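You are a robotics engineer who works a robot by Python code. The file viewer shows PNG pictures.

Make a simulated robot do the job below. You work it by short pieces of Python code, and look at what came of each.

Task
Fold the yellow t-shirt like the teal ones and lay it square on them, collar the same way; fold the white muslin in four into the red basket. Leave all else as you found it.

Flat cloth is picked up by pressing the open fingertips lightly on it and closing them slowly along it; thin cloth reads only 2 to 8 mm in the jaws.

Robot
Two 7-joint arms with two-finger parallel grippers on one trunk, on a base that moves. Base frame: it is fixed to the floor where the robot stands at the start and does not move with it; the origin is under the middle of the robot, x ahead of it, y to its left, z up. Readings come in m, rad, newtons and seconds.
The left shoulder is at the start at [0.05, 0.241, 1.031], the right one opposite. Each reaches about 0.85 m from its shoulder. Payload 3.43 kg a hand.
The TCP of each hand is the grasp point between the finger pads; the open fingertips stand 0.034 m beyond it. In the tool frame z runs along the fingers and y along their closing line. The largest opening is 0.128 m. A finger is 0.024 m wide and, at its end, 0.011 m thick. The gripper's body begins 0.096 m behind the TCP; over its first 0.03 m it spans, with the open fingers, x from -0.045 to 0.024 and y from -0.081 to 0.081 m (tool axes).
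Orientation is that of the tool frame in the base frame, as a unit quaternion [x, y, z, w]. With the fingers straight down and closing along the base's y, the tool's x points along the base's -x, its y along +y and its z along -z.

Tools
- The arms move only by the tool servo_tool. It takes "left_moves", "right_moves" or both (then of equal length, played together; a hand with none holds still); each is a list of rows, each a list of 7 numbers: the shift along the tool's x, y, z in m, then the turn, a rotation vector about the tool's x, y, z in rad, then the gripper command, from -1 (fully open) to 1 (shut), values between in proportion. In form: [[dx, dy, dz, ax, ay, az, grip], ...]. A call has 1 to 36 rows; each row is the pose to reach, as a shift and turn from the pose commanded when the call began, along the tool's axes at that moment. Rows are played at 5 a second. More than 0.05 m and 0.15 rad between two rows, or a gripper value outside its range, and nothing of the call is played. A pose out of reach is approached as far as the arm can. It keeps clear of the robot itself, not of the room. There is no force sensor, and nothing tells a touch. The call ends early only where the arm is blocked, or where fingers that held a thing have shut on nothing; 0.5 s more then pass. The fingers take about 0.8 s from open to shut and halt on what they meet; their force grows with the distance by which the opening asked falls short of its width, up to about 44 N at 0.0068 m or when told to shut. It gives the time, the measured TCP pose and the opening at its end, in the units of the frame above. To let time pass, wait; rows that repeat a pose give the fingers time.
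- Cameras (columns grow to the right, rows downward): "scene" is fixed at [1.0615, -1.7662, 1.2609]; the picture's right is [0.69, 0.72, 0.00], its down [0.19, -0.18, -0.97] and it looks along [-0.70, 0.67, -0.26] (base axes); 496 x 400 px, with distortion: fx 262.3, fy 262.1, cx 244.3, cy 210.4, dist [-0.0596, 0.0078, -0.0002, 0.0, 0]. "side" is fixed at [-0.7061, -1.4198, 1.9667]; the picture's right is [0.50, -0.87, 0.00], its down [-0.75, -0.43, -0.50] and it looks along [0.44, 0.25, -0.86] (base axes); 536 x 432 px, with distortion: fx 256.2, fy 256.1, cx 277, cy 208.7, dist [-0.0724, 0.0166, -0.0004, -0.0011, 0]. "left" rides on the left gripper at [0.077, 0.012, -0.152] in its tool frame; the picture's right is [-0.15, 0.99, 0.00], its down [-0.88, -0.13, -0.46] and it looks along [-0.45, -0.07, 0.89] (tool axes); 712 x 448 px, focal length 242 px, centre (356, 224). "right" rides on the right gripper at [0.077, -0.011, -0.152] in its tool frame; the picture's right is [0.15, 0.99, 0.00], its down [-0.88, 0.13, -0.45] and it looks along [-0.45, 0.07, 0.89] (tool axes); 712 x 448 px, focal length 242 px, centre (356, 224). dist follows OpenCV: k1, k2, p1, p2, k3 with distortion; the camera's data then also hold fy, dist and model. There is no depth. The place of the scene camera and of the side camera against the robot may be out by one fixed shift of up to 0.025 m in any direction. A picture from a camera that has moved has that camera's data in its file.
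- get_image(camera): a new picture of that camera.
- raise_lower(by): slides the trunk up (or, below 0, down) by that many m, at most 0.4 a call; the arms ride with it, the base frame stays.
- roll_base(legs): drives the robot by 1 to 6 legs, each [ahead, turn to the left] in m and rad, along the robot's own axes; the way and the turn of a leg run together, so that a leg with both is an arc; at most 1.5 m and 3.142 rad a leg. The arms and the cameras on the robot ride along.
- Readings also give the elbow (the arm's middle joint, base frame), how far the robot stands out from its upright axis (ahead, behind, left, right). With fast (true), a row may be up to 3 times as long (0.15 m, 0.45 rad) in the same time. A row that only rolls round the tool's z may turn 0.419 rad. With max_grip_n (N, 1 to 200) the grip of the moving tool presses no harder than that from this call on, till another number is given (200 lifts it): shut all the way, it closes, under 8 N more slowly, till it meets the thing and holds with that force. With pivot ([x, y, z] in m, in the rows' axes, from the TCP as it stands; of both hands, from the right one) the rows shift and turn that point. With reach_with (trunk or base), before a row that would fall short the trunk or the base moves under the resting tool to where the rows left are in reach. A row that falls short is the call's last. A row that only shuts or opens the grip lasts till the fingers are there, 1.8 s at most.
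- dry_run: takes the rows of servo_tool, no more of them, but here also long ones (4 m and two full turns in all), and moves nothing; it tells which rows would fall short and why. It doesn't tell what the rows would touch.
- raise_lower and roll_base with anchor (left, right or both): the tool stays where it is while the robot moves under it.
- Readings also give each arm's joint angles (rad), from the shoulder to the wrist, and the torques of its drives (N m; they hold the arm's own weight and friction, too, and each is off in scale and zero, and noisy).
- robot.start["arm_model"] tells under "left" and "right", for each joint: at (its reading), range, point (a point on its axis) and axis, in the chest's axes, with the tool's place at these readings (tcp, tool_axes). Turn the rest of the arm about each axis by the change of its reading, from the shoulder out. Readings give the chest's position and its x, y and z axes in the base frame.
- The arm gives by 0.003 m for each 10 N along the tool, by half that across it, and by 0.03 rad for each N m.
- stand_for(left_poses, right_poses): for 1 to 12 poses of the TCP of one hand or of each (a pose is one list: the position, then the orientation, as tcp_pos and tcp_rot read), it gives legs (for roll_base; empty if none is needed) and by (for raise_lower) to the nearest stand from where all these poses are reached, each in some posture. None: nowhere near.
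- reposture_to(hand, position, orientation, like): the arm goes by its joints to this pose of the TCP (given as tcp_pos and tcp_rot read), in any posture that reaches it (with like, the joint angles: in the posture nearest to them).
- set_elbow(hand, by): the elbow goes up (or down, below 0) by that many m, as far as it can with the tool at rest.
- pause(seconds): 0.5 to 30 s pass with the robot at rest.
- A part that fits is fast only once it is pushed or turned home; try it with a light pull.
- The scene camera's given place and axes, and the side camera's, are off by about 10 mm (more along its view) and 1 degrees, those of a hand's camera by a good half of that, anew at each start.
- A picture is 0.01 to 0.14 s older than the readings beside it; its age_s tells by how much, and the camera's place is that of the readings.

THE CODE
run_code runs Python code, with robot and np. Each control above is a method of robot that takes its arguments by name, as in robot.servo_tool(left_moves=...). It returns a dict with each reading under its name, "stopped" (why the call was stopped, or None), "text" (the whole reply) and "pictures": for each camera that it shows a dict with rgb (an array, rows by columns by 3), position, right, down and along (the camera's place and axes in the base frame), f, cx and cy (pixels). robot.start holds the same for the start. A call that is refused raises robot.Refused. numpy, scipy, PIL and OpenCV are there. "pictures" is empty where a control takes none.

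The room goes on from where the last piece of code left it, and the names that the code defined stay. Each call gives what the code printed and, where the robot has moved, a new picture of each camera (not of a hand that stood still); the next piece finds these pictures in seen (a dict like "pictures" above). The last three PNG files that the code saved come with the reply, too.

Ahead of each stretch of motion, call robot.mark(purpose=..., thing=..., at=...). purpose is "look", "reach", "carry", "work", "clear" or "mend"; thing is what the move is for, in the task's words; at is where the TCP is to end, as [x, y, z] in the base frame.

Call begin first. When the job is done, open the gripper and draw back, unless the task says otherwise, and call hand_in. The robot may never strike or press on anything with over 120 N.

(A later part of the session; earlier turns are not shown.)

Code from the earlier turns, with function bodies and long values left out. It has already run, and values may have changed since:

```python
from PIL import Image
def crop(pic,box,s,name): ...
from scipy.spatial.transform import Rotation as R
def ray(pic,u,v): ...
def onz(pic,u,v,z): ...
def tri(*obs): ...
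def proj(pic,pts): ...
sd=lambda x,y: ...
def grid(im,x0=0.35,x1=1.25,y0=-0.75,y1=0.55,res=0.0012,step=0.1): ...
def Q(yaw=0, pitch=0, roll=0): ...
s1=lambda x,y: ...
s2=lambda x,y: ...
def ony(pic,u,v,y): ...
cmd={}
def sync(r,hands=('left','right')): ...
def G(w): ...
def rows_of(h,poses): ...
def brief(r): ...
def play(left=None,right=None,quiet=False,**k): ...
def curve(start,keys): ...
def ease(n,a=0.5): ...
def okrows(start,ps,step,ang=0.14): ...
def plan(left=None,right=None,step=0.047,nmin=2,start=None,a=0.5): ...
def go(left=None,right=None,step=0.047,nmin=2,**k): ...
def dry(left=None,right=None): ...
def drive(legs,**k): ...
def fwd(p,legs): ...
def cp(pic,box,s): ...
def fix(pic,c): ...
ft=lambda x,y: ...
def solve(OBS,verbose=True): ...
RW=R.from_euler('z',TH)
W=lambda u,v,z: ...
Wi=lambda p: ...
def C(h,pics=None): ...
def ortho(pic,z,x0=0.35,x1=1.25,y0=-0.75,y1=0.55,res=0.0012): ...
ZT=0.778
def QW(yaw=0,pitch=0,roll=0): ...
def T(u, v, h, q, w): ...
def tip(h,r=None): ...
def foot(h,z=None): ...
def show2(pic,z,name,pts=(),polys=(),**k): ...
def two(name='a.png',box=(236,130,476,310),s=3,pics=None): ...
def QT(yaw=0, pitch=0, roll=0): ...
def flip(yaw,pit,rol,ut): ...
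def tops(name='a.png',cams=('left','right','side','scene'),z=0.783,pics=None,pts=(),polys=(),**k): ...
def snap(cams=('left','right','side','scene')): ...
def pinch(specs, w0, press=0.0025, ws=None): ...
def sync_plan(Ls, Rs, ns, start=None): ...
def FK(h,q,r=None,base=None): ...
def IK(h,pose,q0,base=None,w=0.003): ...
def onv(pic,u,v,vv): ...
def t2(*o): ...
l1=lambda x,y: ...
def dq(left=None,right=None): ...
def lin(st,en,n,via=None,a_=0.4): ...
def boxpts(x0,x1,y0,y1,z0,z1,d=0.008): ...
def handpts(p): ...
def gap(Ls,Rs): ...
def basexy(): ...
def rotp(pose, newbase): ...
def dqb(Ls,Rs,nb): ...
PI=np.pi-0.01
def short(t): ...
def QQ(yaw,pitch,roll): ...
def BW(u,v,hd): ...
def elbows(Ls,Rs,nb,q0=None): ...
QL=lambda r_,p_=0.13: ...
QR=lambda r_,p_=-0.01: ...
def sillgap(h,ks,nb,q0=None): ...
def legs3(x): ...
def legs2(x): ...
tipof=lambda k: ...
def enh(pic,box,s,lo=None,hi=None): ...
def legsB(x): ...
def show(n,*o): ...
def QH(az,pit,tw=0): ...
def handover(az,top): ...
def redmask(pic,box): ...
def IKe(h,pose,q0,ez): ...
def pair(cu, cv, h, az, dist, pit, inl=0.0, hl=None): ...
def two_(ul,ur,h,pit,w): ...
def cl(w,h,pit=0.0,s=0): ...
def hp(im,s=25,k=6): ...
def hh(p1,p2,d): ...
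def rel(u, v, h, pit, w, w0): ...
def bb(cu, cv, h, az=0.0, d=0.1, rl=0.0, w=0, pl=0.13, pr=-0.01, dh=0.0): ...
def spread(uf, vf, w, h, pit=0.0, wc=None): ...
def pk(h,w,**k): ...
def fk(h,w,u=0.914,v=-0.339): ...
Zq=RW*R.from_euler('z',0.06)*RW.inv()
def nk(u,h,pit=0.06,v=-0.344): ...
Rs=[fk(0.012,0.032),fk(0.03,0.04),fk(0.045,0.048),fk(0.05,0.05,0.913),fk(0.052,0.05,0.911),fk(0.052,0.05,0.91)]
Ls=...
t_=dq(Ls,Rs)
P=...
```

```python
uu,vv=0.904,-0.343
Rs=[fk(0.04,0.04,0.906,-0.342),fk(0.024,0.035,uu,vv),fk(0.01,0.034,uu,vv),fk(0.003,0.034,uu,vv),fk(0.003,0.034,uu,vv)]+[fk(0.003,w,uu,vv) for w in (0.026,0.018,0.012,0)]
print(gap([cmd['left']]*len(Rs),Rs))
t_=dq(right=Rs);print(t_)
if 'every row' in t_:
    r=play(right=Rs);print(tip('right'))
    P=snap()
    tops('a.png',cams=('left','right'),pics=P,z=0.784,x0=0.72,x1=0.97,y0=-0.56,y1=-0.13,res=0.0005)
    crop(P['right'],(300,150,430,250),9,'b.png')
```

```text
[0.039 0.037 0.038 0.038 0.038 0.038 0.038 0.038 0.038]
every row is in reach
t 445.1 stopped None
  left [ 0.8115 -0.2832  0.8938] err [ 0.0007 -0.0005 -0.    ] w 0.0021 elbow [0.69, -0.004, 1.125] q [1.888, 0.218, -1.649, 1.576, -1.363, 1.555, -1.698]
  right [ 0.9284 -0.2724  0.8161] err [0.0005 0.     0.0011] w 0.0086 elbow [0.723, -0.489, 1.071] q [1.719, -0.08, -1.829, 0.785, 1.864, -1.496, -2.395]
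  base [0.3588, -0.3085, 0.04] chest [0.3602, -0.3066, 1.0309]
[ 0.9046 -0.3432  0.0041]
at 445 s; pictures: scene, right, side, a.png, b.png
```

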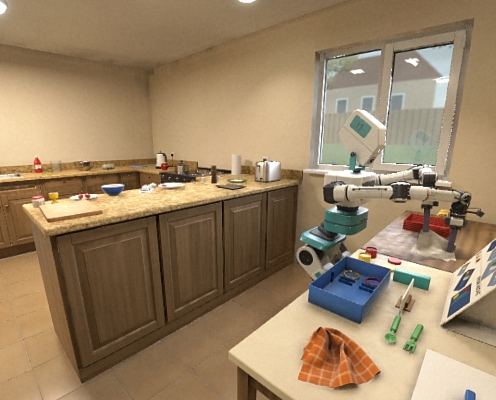

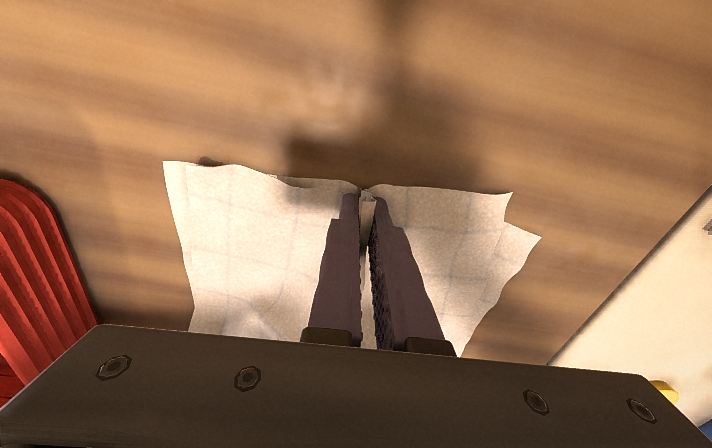

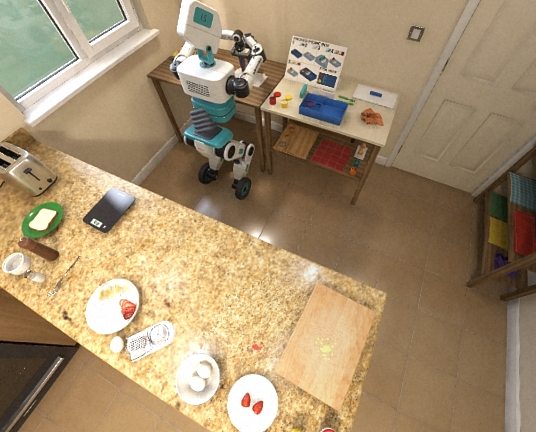

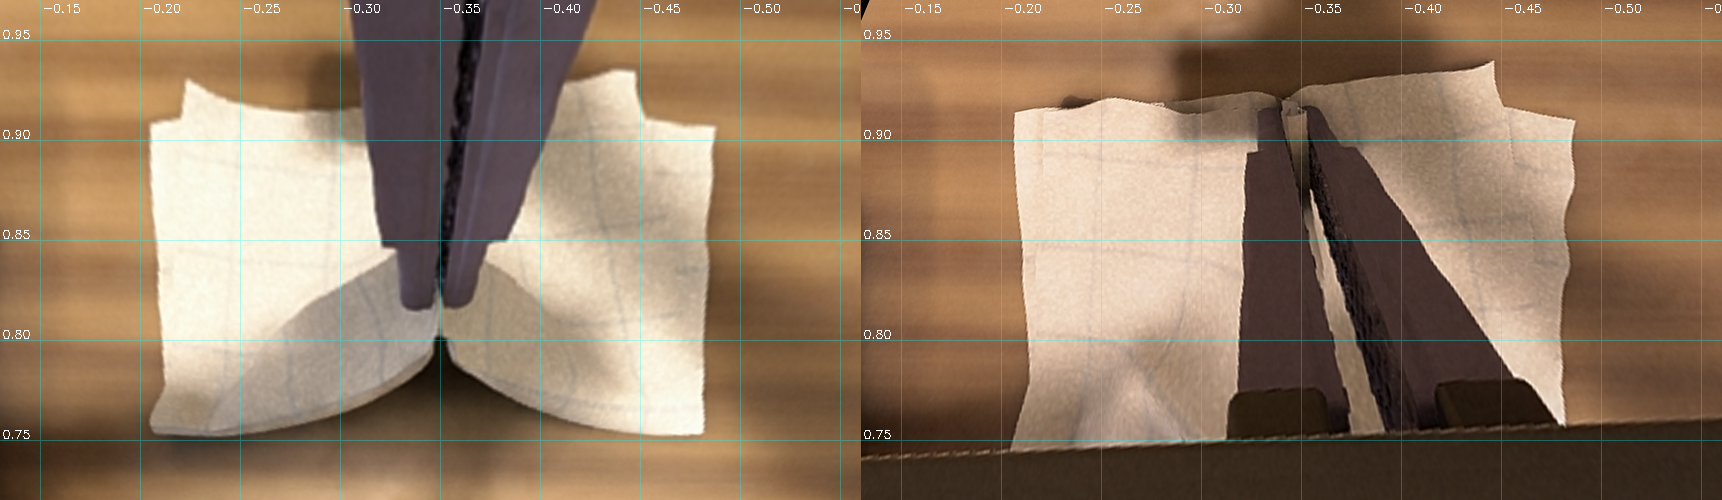

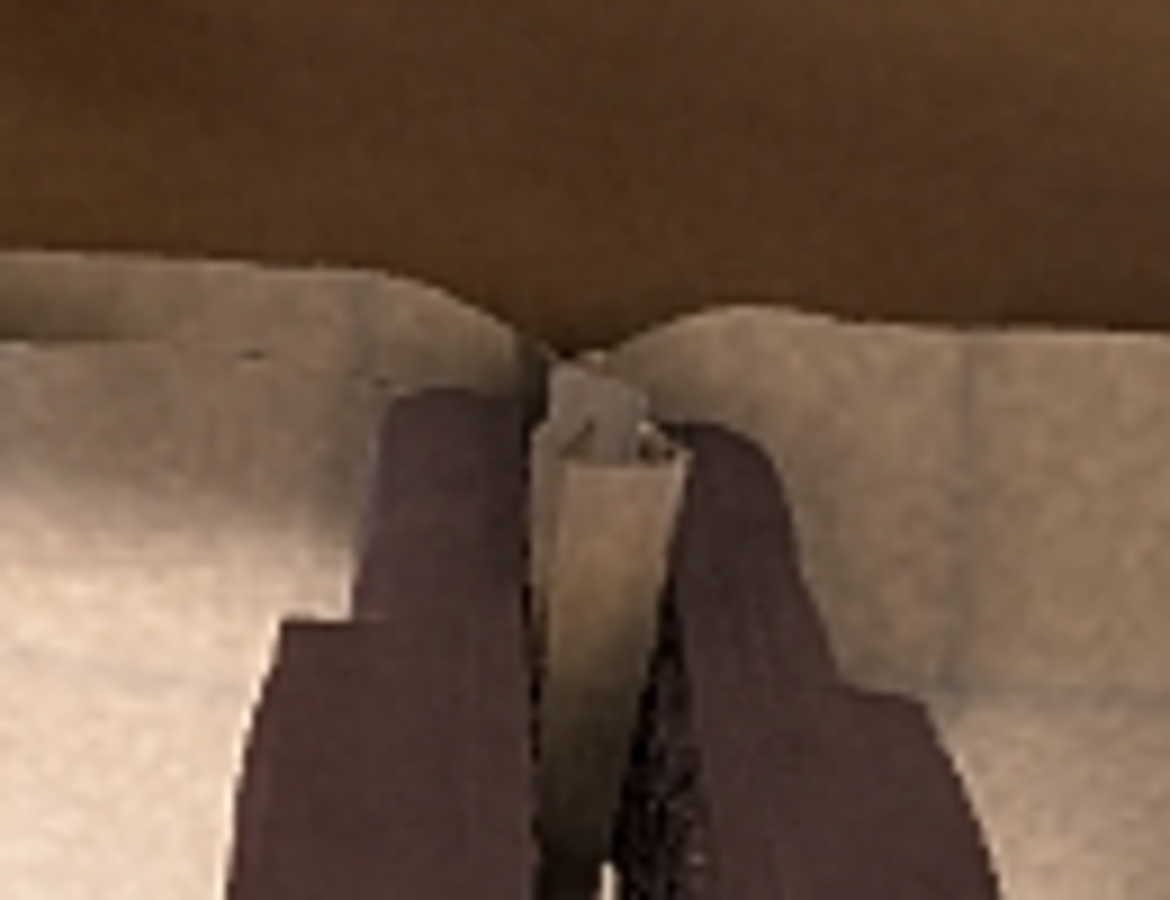

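```python
robot.mark(purpose='work',thing='white muslin',at=[float(x) for x in W(0.84,-0.33,ZT+0.26)])
def hg(cu,cv,h,az=0.06,rl=0.0,d=0.122,dh=0.022,dv=0.0,w=0,pl=0.08,pr=0.0):
    # h: near (left) tips; the far tips dh lower and dv along the closing line
    e=np.array([np.cos(az),np.sin(az)]);n=np.array([-e[1],e[0]]);c=np.array([cu,cv]);Z=RW*R.from_euler('z',az)*RW.inv()
    return T(*(c-e*d/2),h,Z*QT(0,pl,rl),w),T(*(c+e*d/2+n*dv),h-dh,Z*QT(PI,pr,rl),w)
ks=[hg(0.846,-0.343,0.088,0.02,d=0.118,dh=0.05,pl=0.1),hg(0.845,-0.341,0.125,0.0,dh=0.026),hg(0.843,-0.335,0.19,-0.08),hg(0.84,-0.325,0.24,-0.2)]
o=sync_plan([k[0] for k in ks],[k[1] for k in ks],[2,3,3,3])
print(gap(o['left'],o['right']),[round(float(np.linalg.norm(tipof(l)-tipof(r_))),3) for l,r_ in zip(o['left'],o['right'])])
t_=dq(**o);print(t_)
if 'every row' in t_:
    r=play(**o)
    P=snap()
    crop(P['scene'],(395,170,475,260),11,'a.png');crop(P['side'],(215,25,285,90),14,'b.png')
    a=Image.fromarray(P['left']['rgb']).crop((260,90,440,260)).resize((900,850),Image.BICUBIC);b=Image.fromarray(P['right']['rgb']).crop((270,90,450,260)).resize((900,850),Image.BICUBIC)
    Image.fromarray(np.hstack([a,b])).save('c.png')
```

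```text
[0.039 0.041 0.041 0.042 0.042 0.042 0.042 0.042 0.042 0.042 0.042] [0.133, 0.128, 0.126, 0.125, 0.125, 0.124, 0.124, 0.124, 0.124, 0.124, 0.124]
right hand would fall short: row 10, 11 (row 10: the arm is stretched; short by 0.014 m and 0.035 rad; the last pose is in reach with the trunk moved by 0.05 m; with reach_with the robot looks for a place from which the rows are in reach)
at 445 s; pictures: scene, side
```

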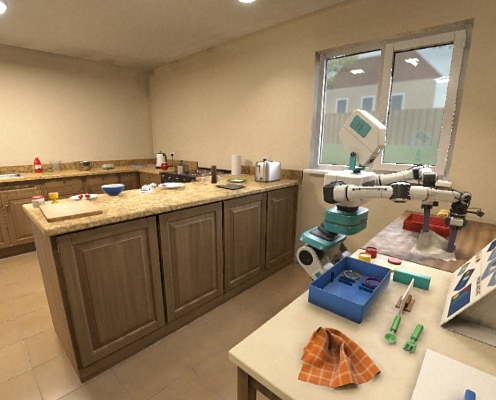

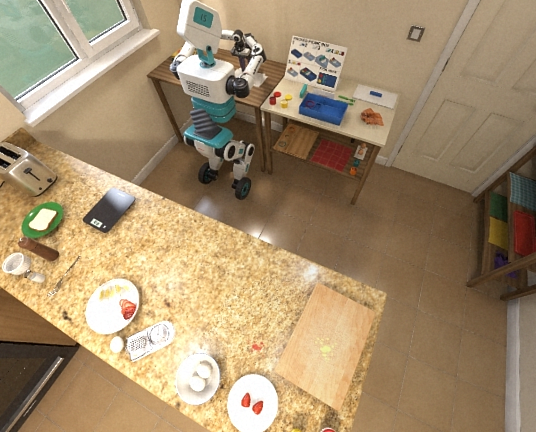

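```python
b0=basexy()
res=[]
for turn in (0.7,0.78,0.86):
  for rl in (0.35,0.45):
    nb=b0+[0,0,turn]
    s0=hg(0.767,0.05,0.245,0.0,rl=rl);s0r=(rotp(s0[0],nb),rotp(s0[1],nb))
    e=tipof(s0r[0]),tipof(s0r[1]);c_=(e[0]+e[1])/2
    ks=[hg(0.846,-0.343,0.088,0.02,d=0.118,dh=0.05,pl=0.1),hg(0.847,-0.343,0.125,-0.02,dh=0.026,rl=0.02),hg((0.847*2+c_[0])/3,(-0.343*2+c_[1])/3,0.19,-turn*0.35,rl=rl*0.4),s0r]
    o=sync_plan([k[0] for k in ks],[k[1] for k in ks],[2,3,4,6])
    dr=[hg(0.767,0.06,0.17,0,rl=rl),hg(0.767,0.0,0.10,0,rl=rl+0.05,dh=0.015),hg(0.767,-0.05,0.025,0,rl=rl+0.15,dh=0.005,dv=0.015)]
    t_=dq(o['left']+[rotp(k[0],nb) for k in dr],o['right']+[rotp(k[1],nb) for k in dr])
    print(turn,rl,np.round(c_,3),gap(o['left'],o['right']).min(),t_[:330].replace('\n',' | '))
```

```text
0.7 0.35 [ 0.913 -0.32   0.234] 0.04 every row is in reach
0.7 0.45 [ 0.913 -0.32   0.234] 0.04 every row is in reach
0.78 0.35 [ 0.913 -0.366  0.234] 0.04 every row is in reach
0.78 0.45 [ 0.913 -0.366  0.234] 0.04 every row is in reach
0.86 0.35 [ 0.908 -0.412  0.234] 0.04 every row is in reach
0.86 0.45 [ 0.908 -0.412  0.234] 0.04 left hand would fall short: row 18 (row 18: the arm would meet the robot's body; short by 0.023 m and 0.017 rad; the last pose is in reach with the trunk moved by 0.05 m; with reach_with the robot looks for a place from which the rows are in reach)
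at 445 s; pictures: scene, side
```

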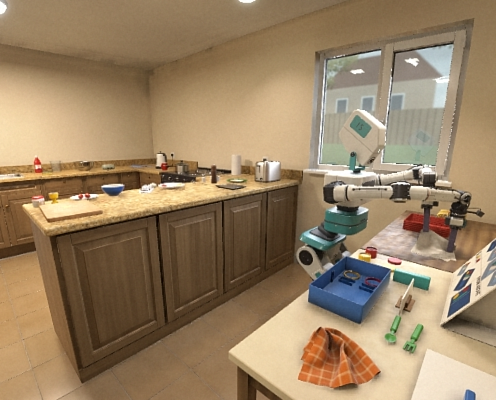

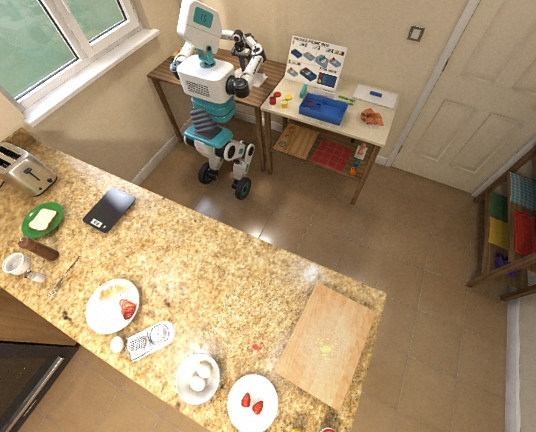

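```python
turn,rl=0.7,0.35
nb=b0+[0,0,turn]
s0=hg(0.767,0.05,0.245,0.0,rl=rl);s0r=(rotp(s0[0],nb),rotp(s0[1],nb))
c_=(tipof(s0r[0])+tipof(s0r[1]))/2
ks=[hg(0.846,-0.343,0.088,0.02,d=0.118,dh=0.05,pl=0.1),hg(0.847,-0.343,0.125,-0.01,dh=0.026,rl=0.01),hg(0.86,-0.338,0.19,-0.16,rl=0.1),s0r]
o=sync_plan([k[0] for k in ks],[k[1] for k in ks],[2,3,4,6])
print([round(float(np.linalg.norm(tipof(l)-tipof(r_))),3) for l,r_ in zip(o['left'],o['right'])])
t_=dq(**o);print(t_)
if 'every row' in t_:
    robot.mark(purpose='work',thing='white muslin',at=[float(x) for x in s0r[0][0]])
    r=play(**o)
    P=snap()
    crop(P['scene'],(400,165,480,255),11,'a.png');crop(P['side'],(215,25,285,90),14,'b.png')
    a=Image.fromarray(P['left']['rgb']).crop((260,90,440,260)).resize((900,850),Image.BICUBIC);b=Image.fromarray(P['right']['rgb']).crop((270,90,450,260)).resize((900,850),Image.BICUBIC)
    Image.fromarray(np.hstack([a,b])).save('c.png')
```

```text
[0.133, 0.128, 0.125, 0.125, 0.125, 0.125, 0.125, 0.124, 0.124, 0.124, 0.123, 0.122, 0.121, 0.122, 0.124]
every row is in reach
t 449.1 stopped None
  left [ 0.8769 -0.2205  1.0543] err [ 0.0002  0.0001 -0.0005] w 0.0021 elbow [0.653, -0.031, 1.209] q [2.189, 0.136, -1.695, 1.203, -1.346, 1.813, -2.812]
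  right [ 0.9783 -0.2936  1.0328] err [ 0.0004 -0.0002 -0.0001] w 0.0023 elbow [0.703, -0.532, 1.16] q [2.002, 0.059, -1.642, 0.696, 1.972, -1.525, -1.789]
  base [0.3588, -0.3085, 0.04] chest [0.3604, -0.3066, 1.0315]
at 450 s; pictures: scene, right, left, side, a.png, b.png, c.png
```

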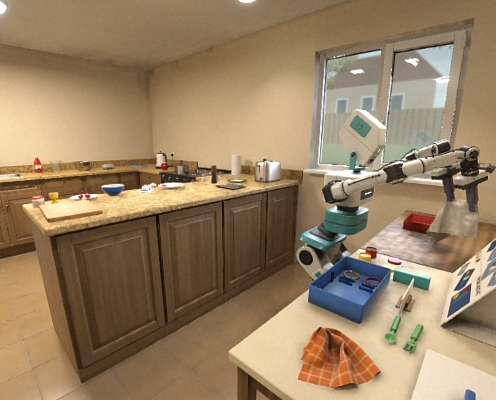

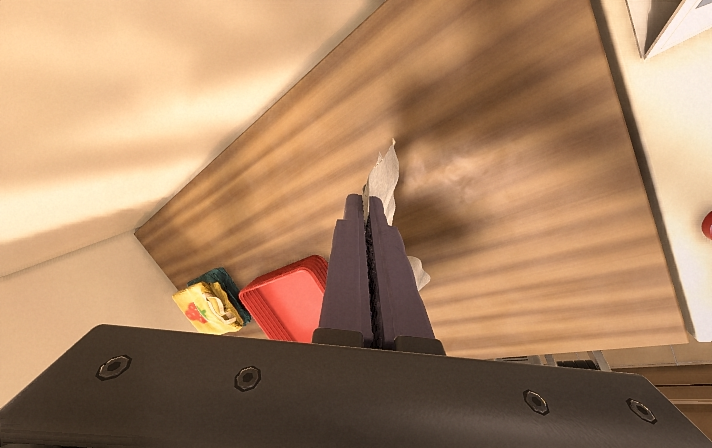

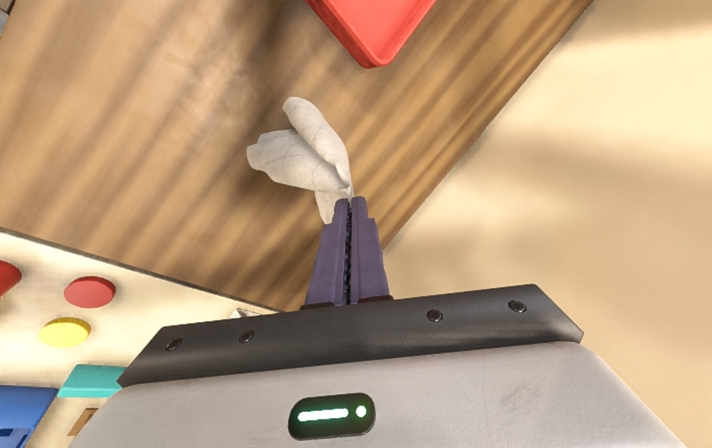

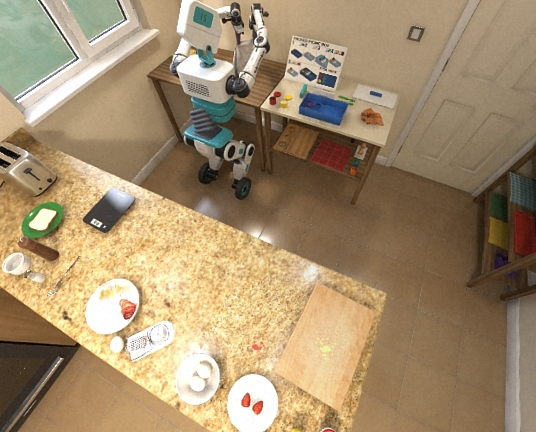

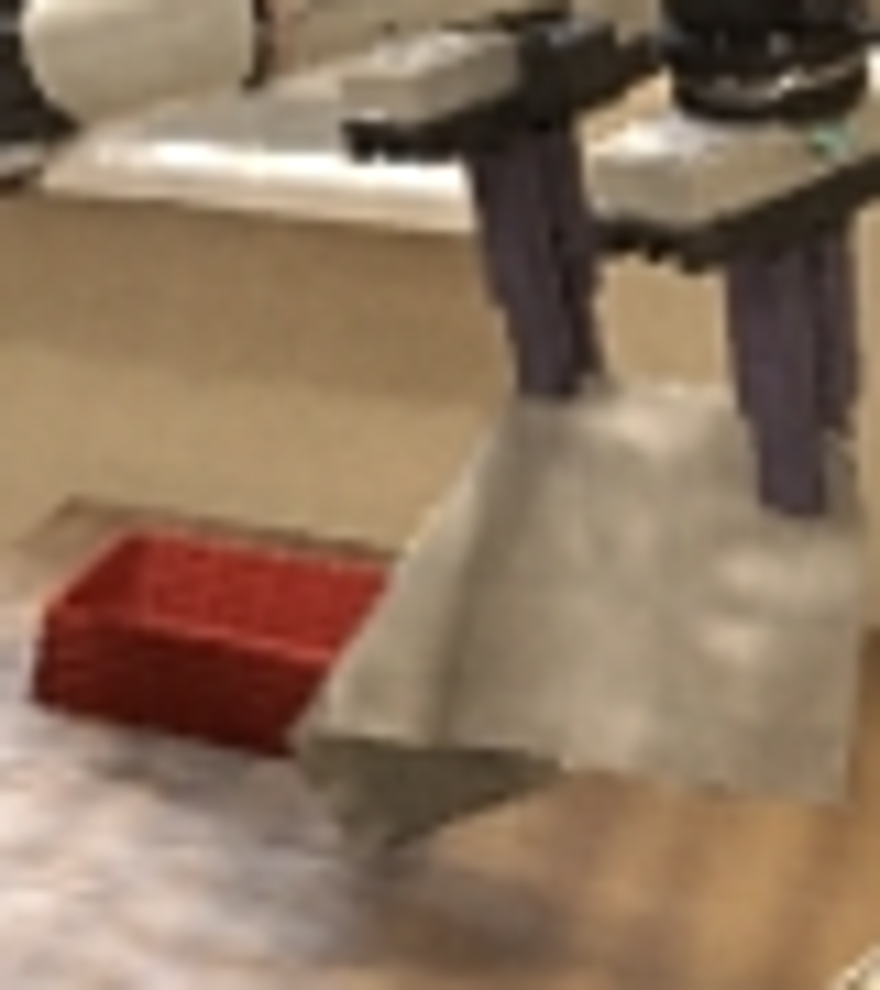

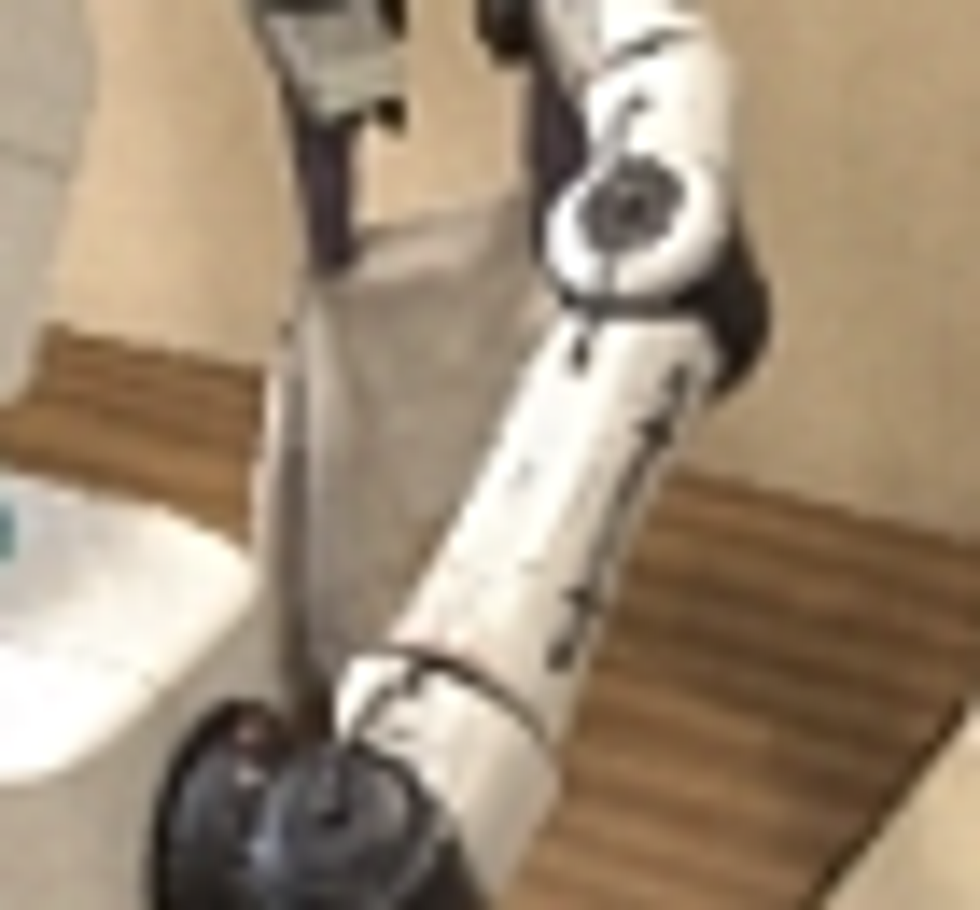

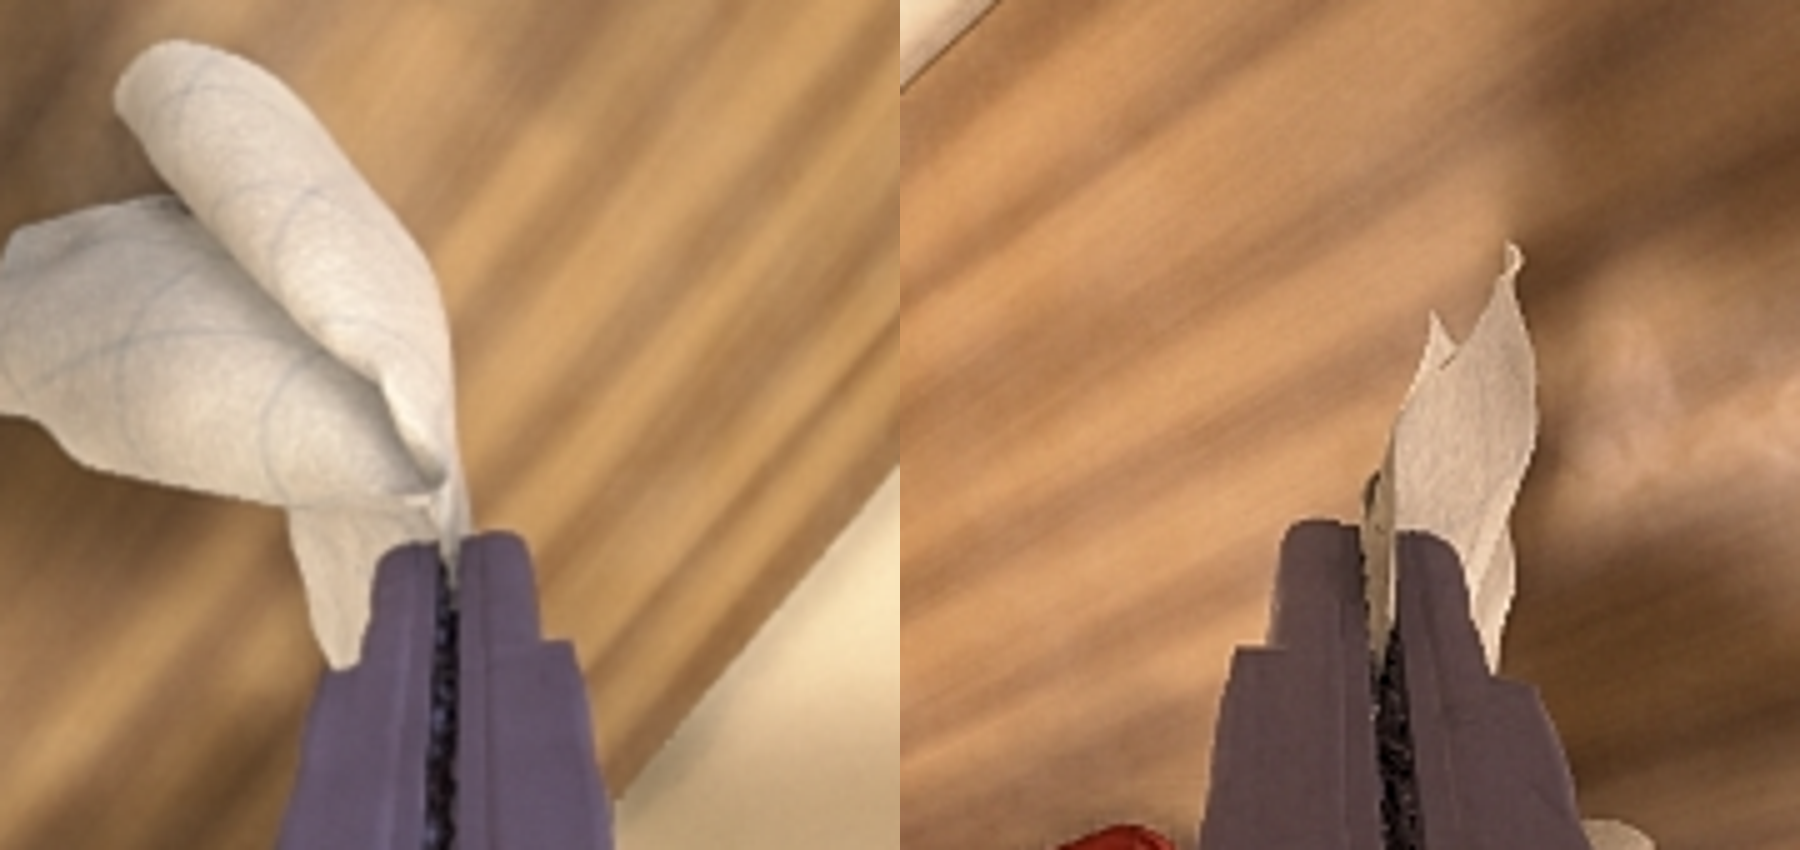

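```python
robot.mark(purpose='mend',thing='white muslin',at=[float(x) for x in W(0.765,-0.42,ZT+0.06)])
ks=[hg(0.85,-0.295,0.195,-0.25,rl=0.28),hg(0.828,-0.305,0.135,-0.02,rl=0.25),hg(0.825,-0.36,0.08,0,rl=0.28,dh=0.018),hg(0.825,-0.41,0.034,0,rl=0.3,dh=0.014,dv=0.01)]
o=sync_plan([k[0] for k in ks],[k[1] for k in ks],[4,3,3,3])
print(gap(o['left'],o['right']).min(),[round(float(np.linalg.norm(tipof(l)-tipof(r_))),3) for l,r_ in zip(o['left'],o['right'])])
t_=dq(**o);print(t_)
if 'every row' in t_:
    r=play(**o)
    P=snap()
    tops('a.png',cams=('left','right'),pics=P,z=0.784,x0=0.68,x1=0.97,y0=-0.50,y1=-0.13,res=0.0005)
    crop(P['right'],(180,120,420,330),5,'b.png');crop(P['left'],(310,90,560,320),4,'c.png')
```

```text
0.039 [0.122, 0.122, 0.123, 0.124, 0.124, 0.124, 0.124, 0.124, 0.124, 0.123, 0.123, 0.123, 0.123]
every row is in reach
t 453.0 stopped None
  left [ 0.7912 -0.3606  0.8442] err [-0.0001 -0.0004 -0.0002] w 0.0021 elbow [0.679, -0.155, 1.134] q [1.955, -0.278, -1.922, 1.189, -1.183, 1.595, -1.77]
  right [ 0.9158 -0.341   0.8301] err [ 0.0009 -0.0003 -0.0004] w 0.0023 elbow [0.717, -0.63, 1.065] q [1.696, 0.382, -1.7, 1.239, 1.92, -1.318, -2.351]
  base [0.3588, -0.3085, 0.04] chest [0.3604, -0.3065, 1.0309]
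at 453 s; pictures: scene, right, left, side, a.png, b.png, c.png
```

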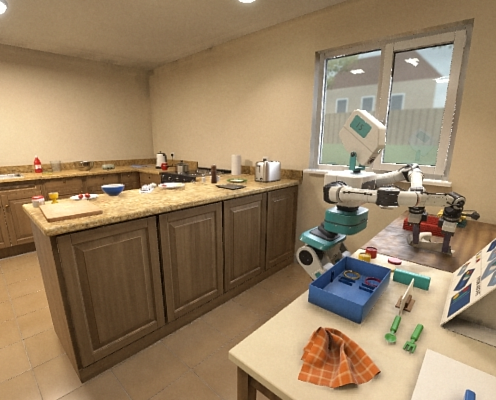

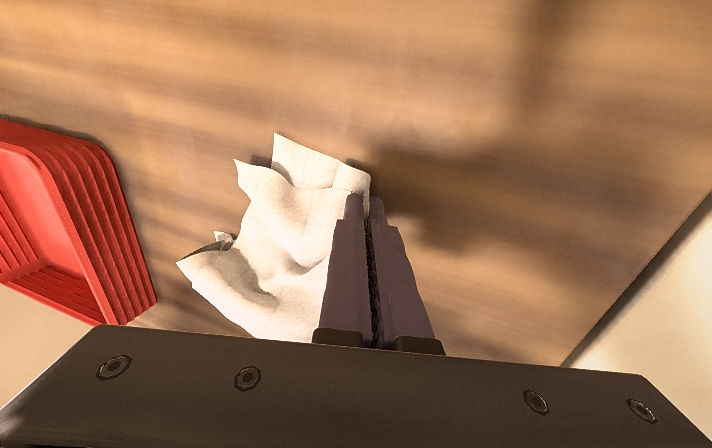

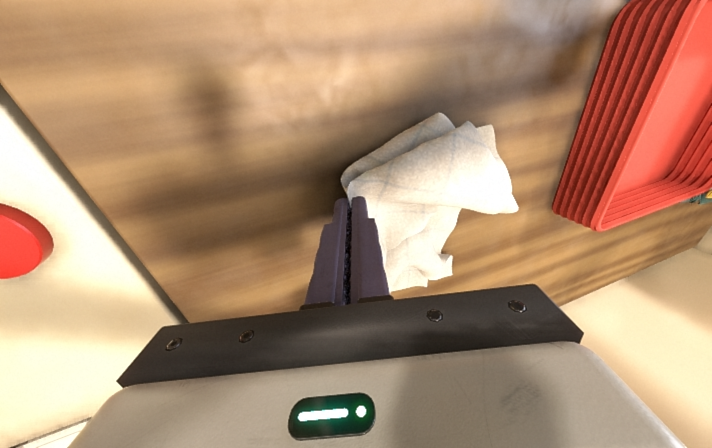

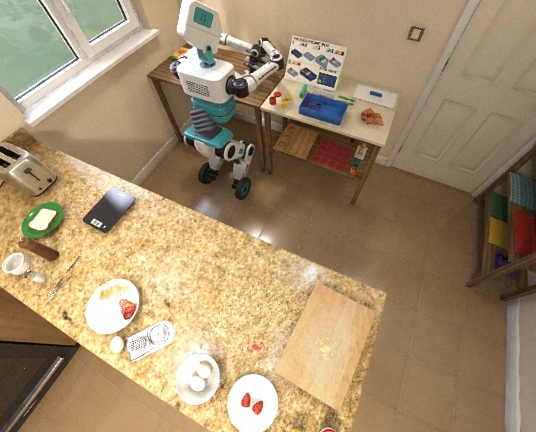

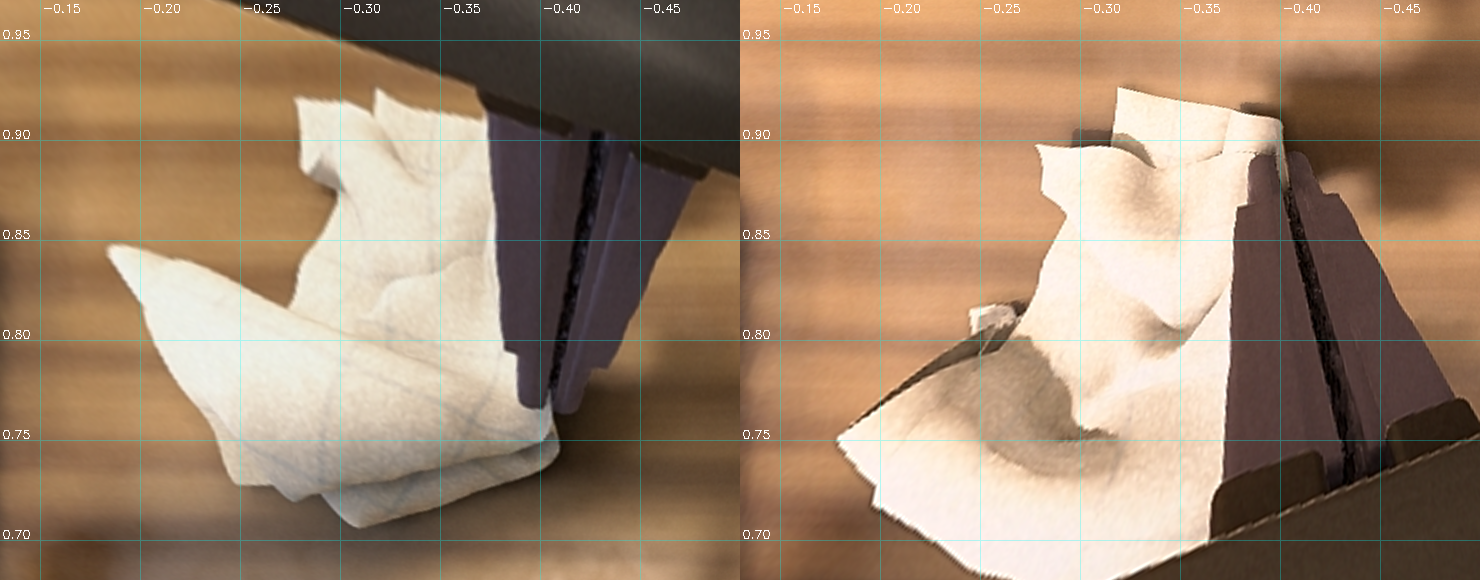

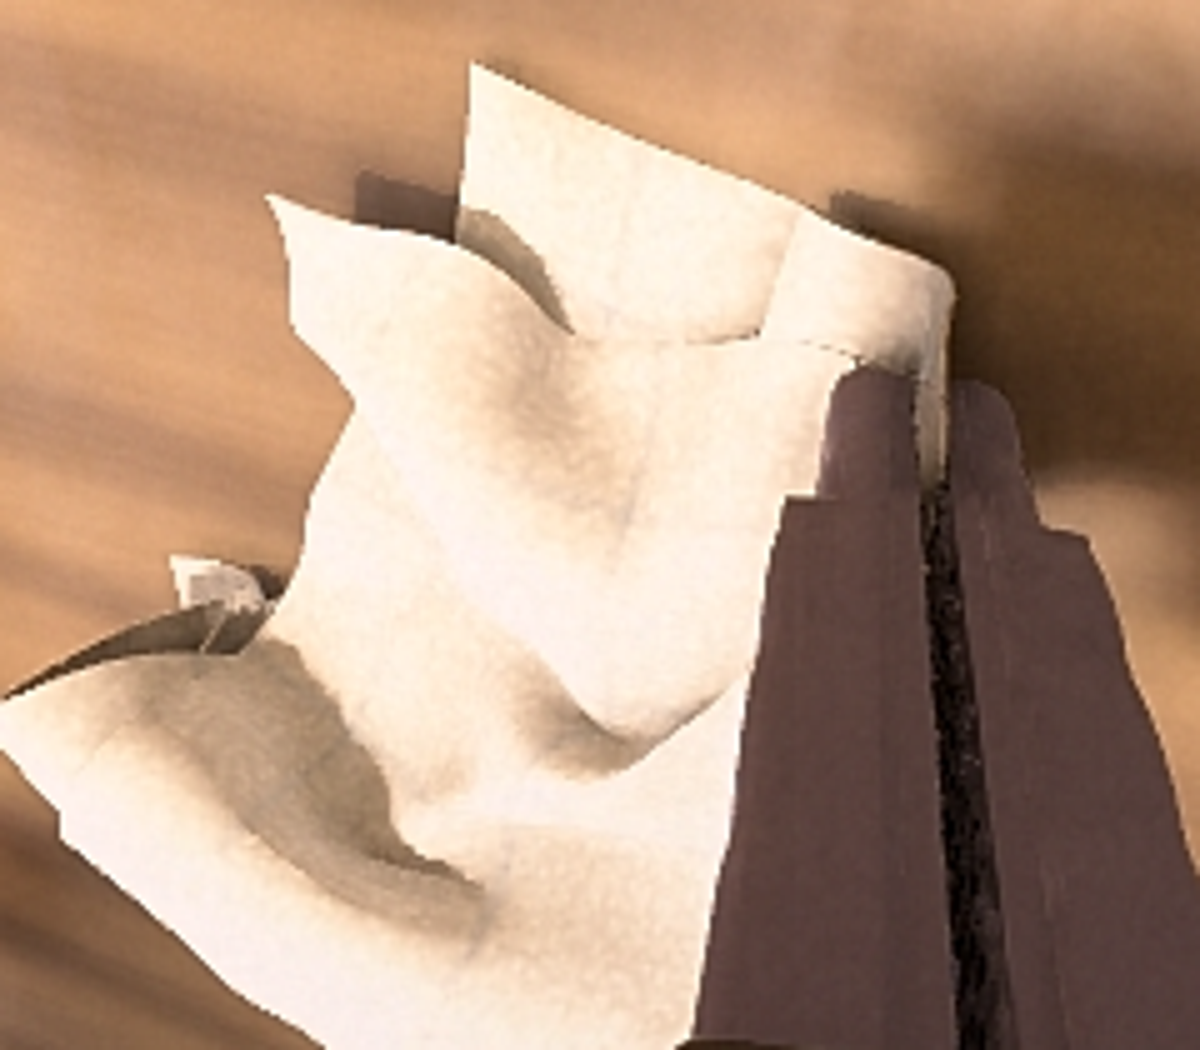

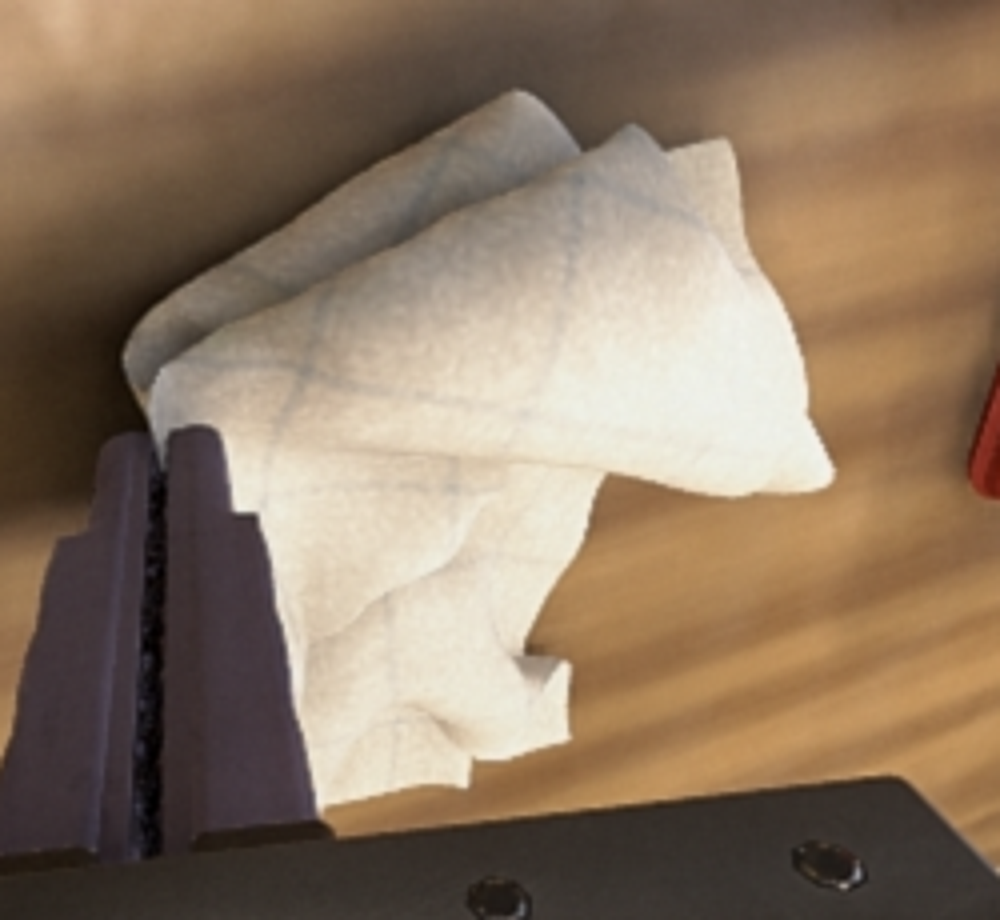

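```python
Al=cp(C('left',P),(310,90,560,320),4);Br=cp(C('right',P),(180,120,420,330),5)
for nm,a,b in [('upper',(570,740),(268,195)),('side',(570,660),(292,330)),('notch',(525,655),(355,402)),('flat',(470,787),(473,63)),('valley',(440,725),(572,335))]:
    print(nm,t2(Al(*a),Br(*b)))
crop(P['scene'],(405,215,465,262),16,'a.png')
Lk=[T(0.76,-0.40,0.08,QT(0,0.08,0.2),0.03),T(0.75,-0.2,0.14,QT(0,0.1,0),0.036)]
for pit,rl in ((0.15,-0.5),(0.3,-0.5),(0.3,-0.65),(0.4,-0.65)):
    Rk=[T(0.89,-0.40,0.08,QT(PI,0.05,0.2),0.03),T(0.9,-0.34,0.08,QT(PI,pit,0),0.03),T(0.9,-0.28,0.05,QT(PI,pit,rl),0.03),T(0.9,-0.3,0.016,QT(PI,pit,rl),0.03)]
    print(pit,rl,dq(Lk+[Lk[-1]]*2,Rk)[:300])
```

```text
upper (array([ 0.9027, -0.2905,  0.0207]), array([0.0005, 0.0005]))
side (array([ 0.8768, -0.2863,  0.0128]), array([0.0002, 0.0002]))
notch (array([ 0.8677, -0.3022,  0.0145]), array([0.0016, 0.0016]))
flat (array([ 0.9263, -0.3176,  0.0054]), array([0.0009, 0.0009]))
valley (array([ 0.8865, -0.3351,  0.0096]), array([0.0038, 0.0038]))
0.15 -0.5 right hand would fall short: row 3, 4 (row 3: the arm would meet the robot's body; short by 0.044 m and 0.262 rad; no clear posture reaches the last pose from here; with reach_with the robot looks for a place from which the rows are in reach)
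0.3 -0.5 right hand would fall short: row 3, 4 (row 3: the arm would meet the robot's body; short by 0.032 m and 0.192 rad; no clear posture reaches the last pose from here; with reach_with the robot looks for a place from which the rows are in reach)
0.3 -0.65 right hand would fall short: row 3, 4 (row 3: the arm would meet the robot's body; short by 0.044 m and 0.332 rad; no clear posture reaches the last pose from here; with reach_with the robot looks for a place from which the rows are in reach)
0.4 -0.65 right hand would fall short: row 3, 4 (row 3: the arm would meet the other arm; short by 0.059 m and 0.454 rad; no clear posture reaches the last pose from here; with reach_with the robot looks for a place from which the rows are in reach)
at 453 s; pictures: scene, side, a.png
```

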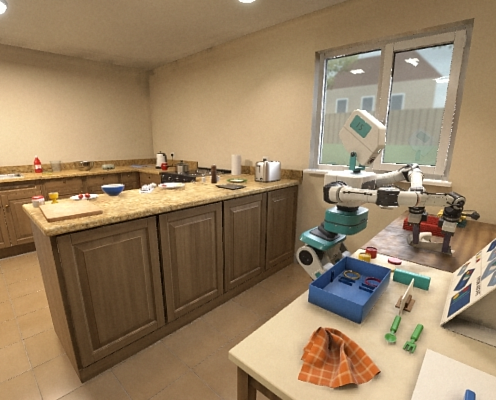

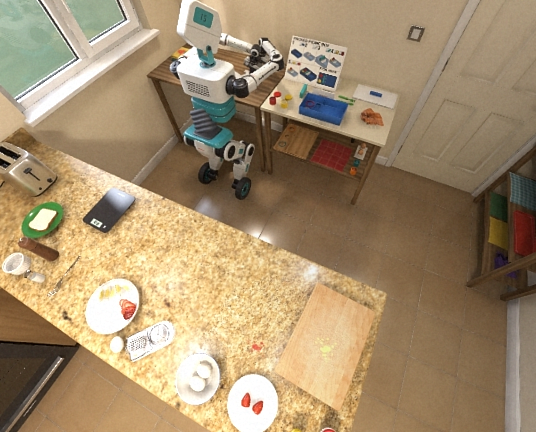

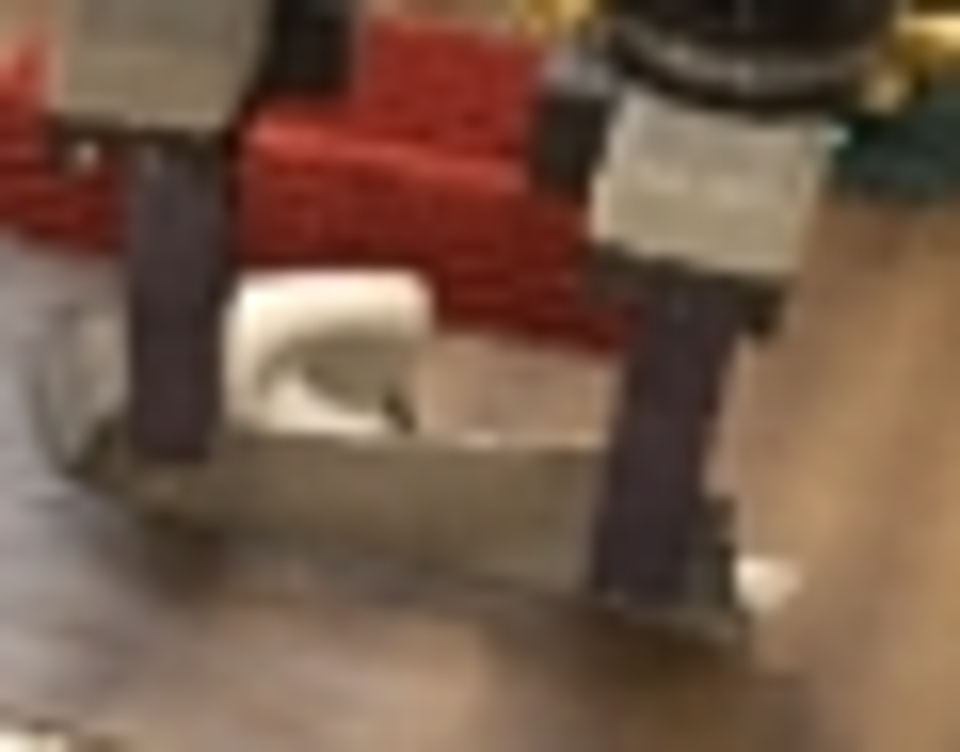

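```python
robot.mark(purpose='mend',thing='white muslin',at=[float(x) for x in W(0.894,-0.283,ZT+0.043)])
qA=QT(0,0.08,-0.7)
L0=[T(0.764,-0.41,0.034,QT(0,0.08,0.3),0.016),T(0.764,-0.411,0.037,QT(0,0.08,0.3),0.026),T(0.763,-0.416,0.062,QT(0,0.08,0.26),0.028)]
o=sync_plan([T(0.77,-0.37,0.105,QT(0,0.1,0.0),0.028),T(0.84,-0.27,0.095,QT(0,0.1,-0.5),0.028),T(0.894,-0.266,0.05,qA,0.028)],None,[3,5,3],start={'left':L0[-1]})
Ls=L0+o['left']
print(gap(Ls,[cmd['right']]*len(Ls)))
t_=dq(left=Ls+[T(0.896,-0.306,0.016,qA,0.026)]);print(t_)
if 'every row' in t_:
    P3=P
    r=play(left=Ls)
    P=snap()
    crop(P['left'],(250,140,420,290),6,'a.png');crop(P['right'],(180,120,420,330),5,'b.png')
```

```text
[0.042 0.042 0.043 0.042 0.041 0.04  0.033 0.032 0.054 0.07  0.083 0.091 0.103 0.101]
every row is in reach
t 456.7 stopped None
  left [ 0.9077 -0.175   0.8536] err [ 0.0003 -0.0001 -0.0003] w 0.0291 elbow [0.63, 0.146, 1.038] q [1.602, 0.764, -1.614, 1.477, -1.037, 1.033, -2.512]
  right [ 0.9156 -0.3411  0.8307] err [ 0.0007 -0.0004  0.0002] w 0.0023 elbow [0.717, -0.63, 1.066] q [1.695, 0.382, -1.702, 1.241, 1.918, -1.318, -2.351]
  base [0.3588, -0.3085, 0.04] chest [0.3603, -0.3066, 1.0318]
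at 457 s; pictures: scene, left, side, a.png, b.png
```

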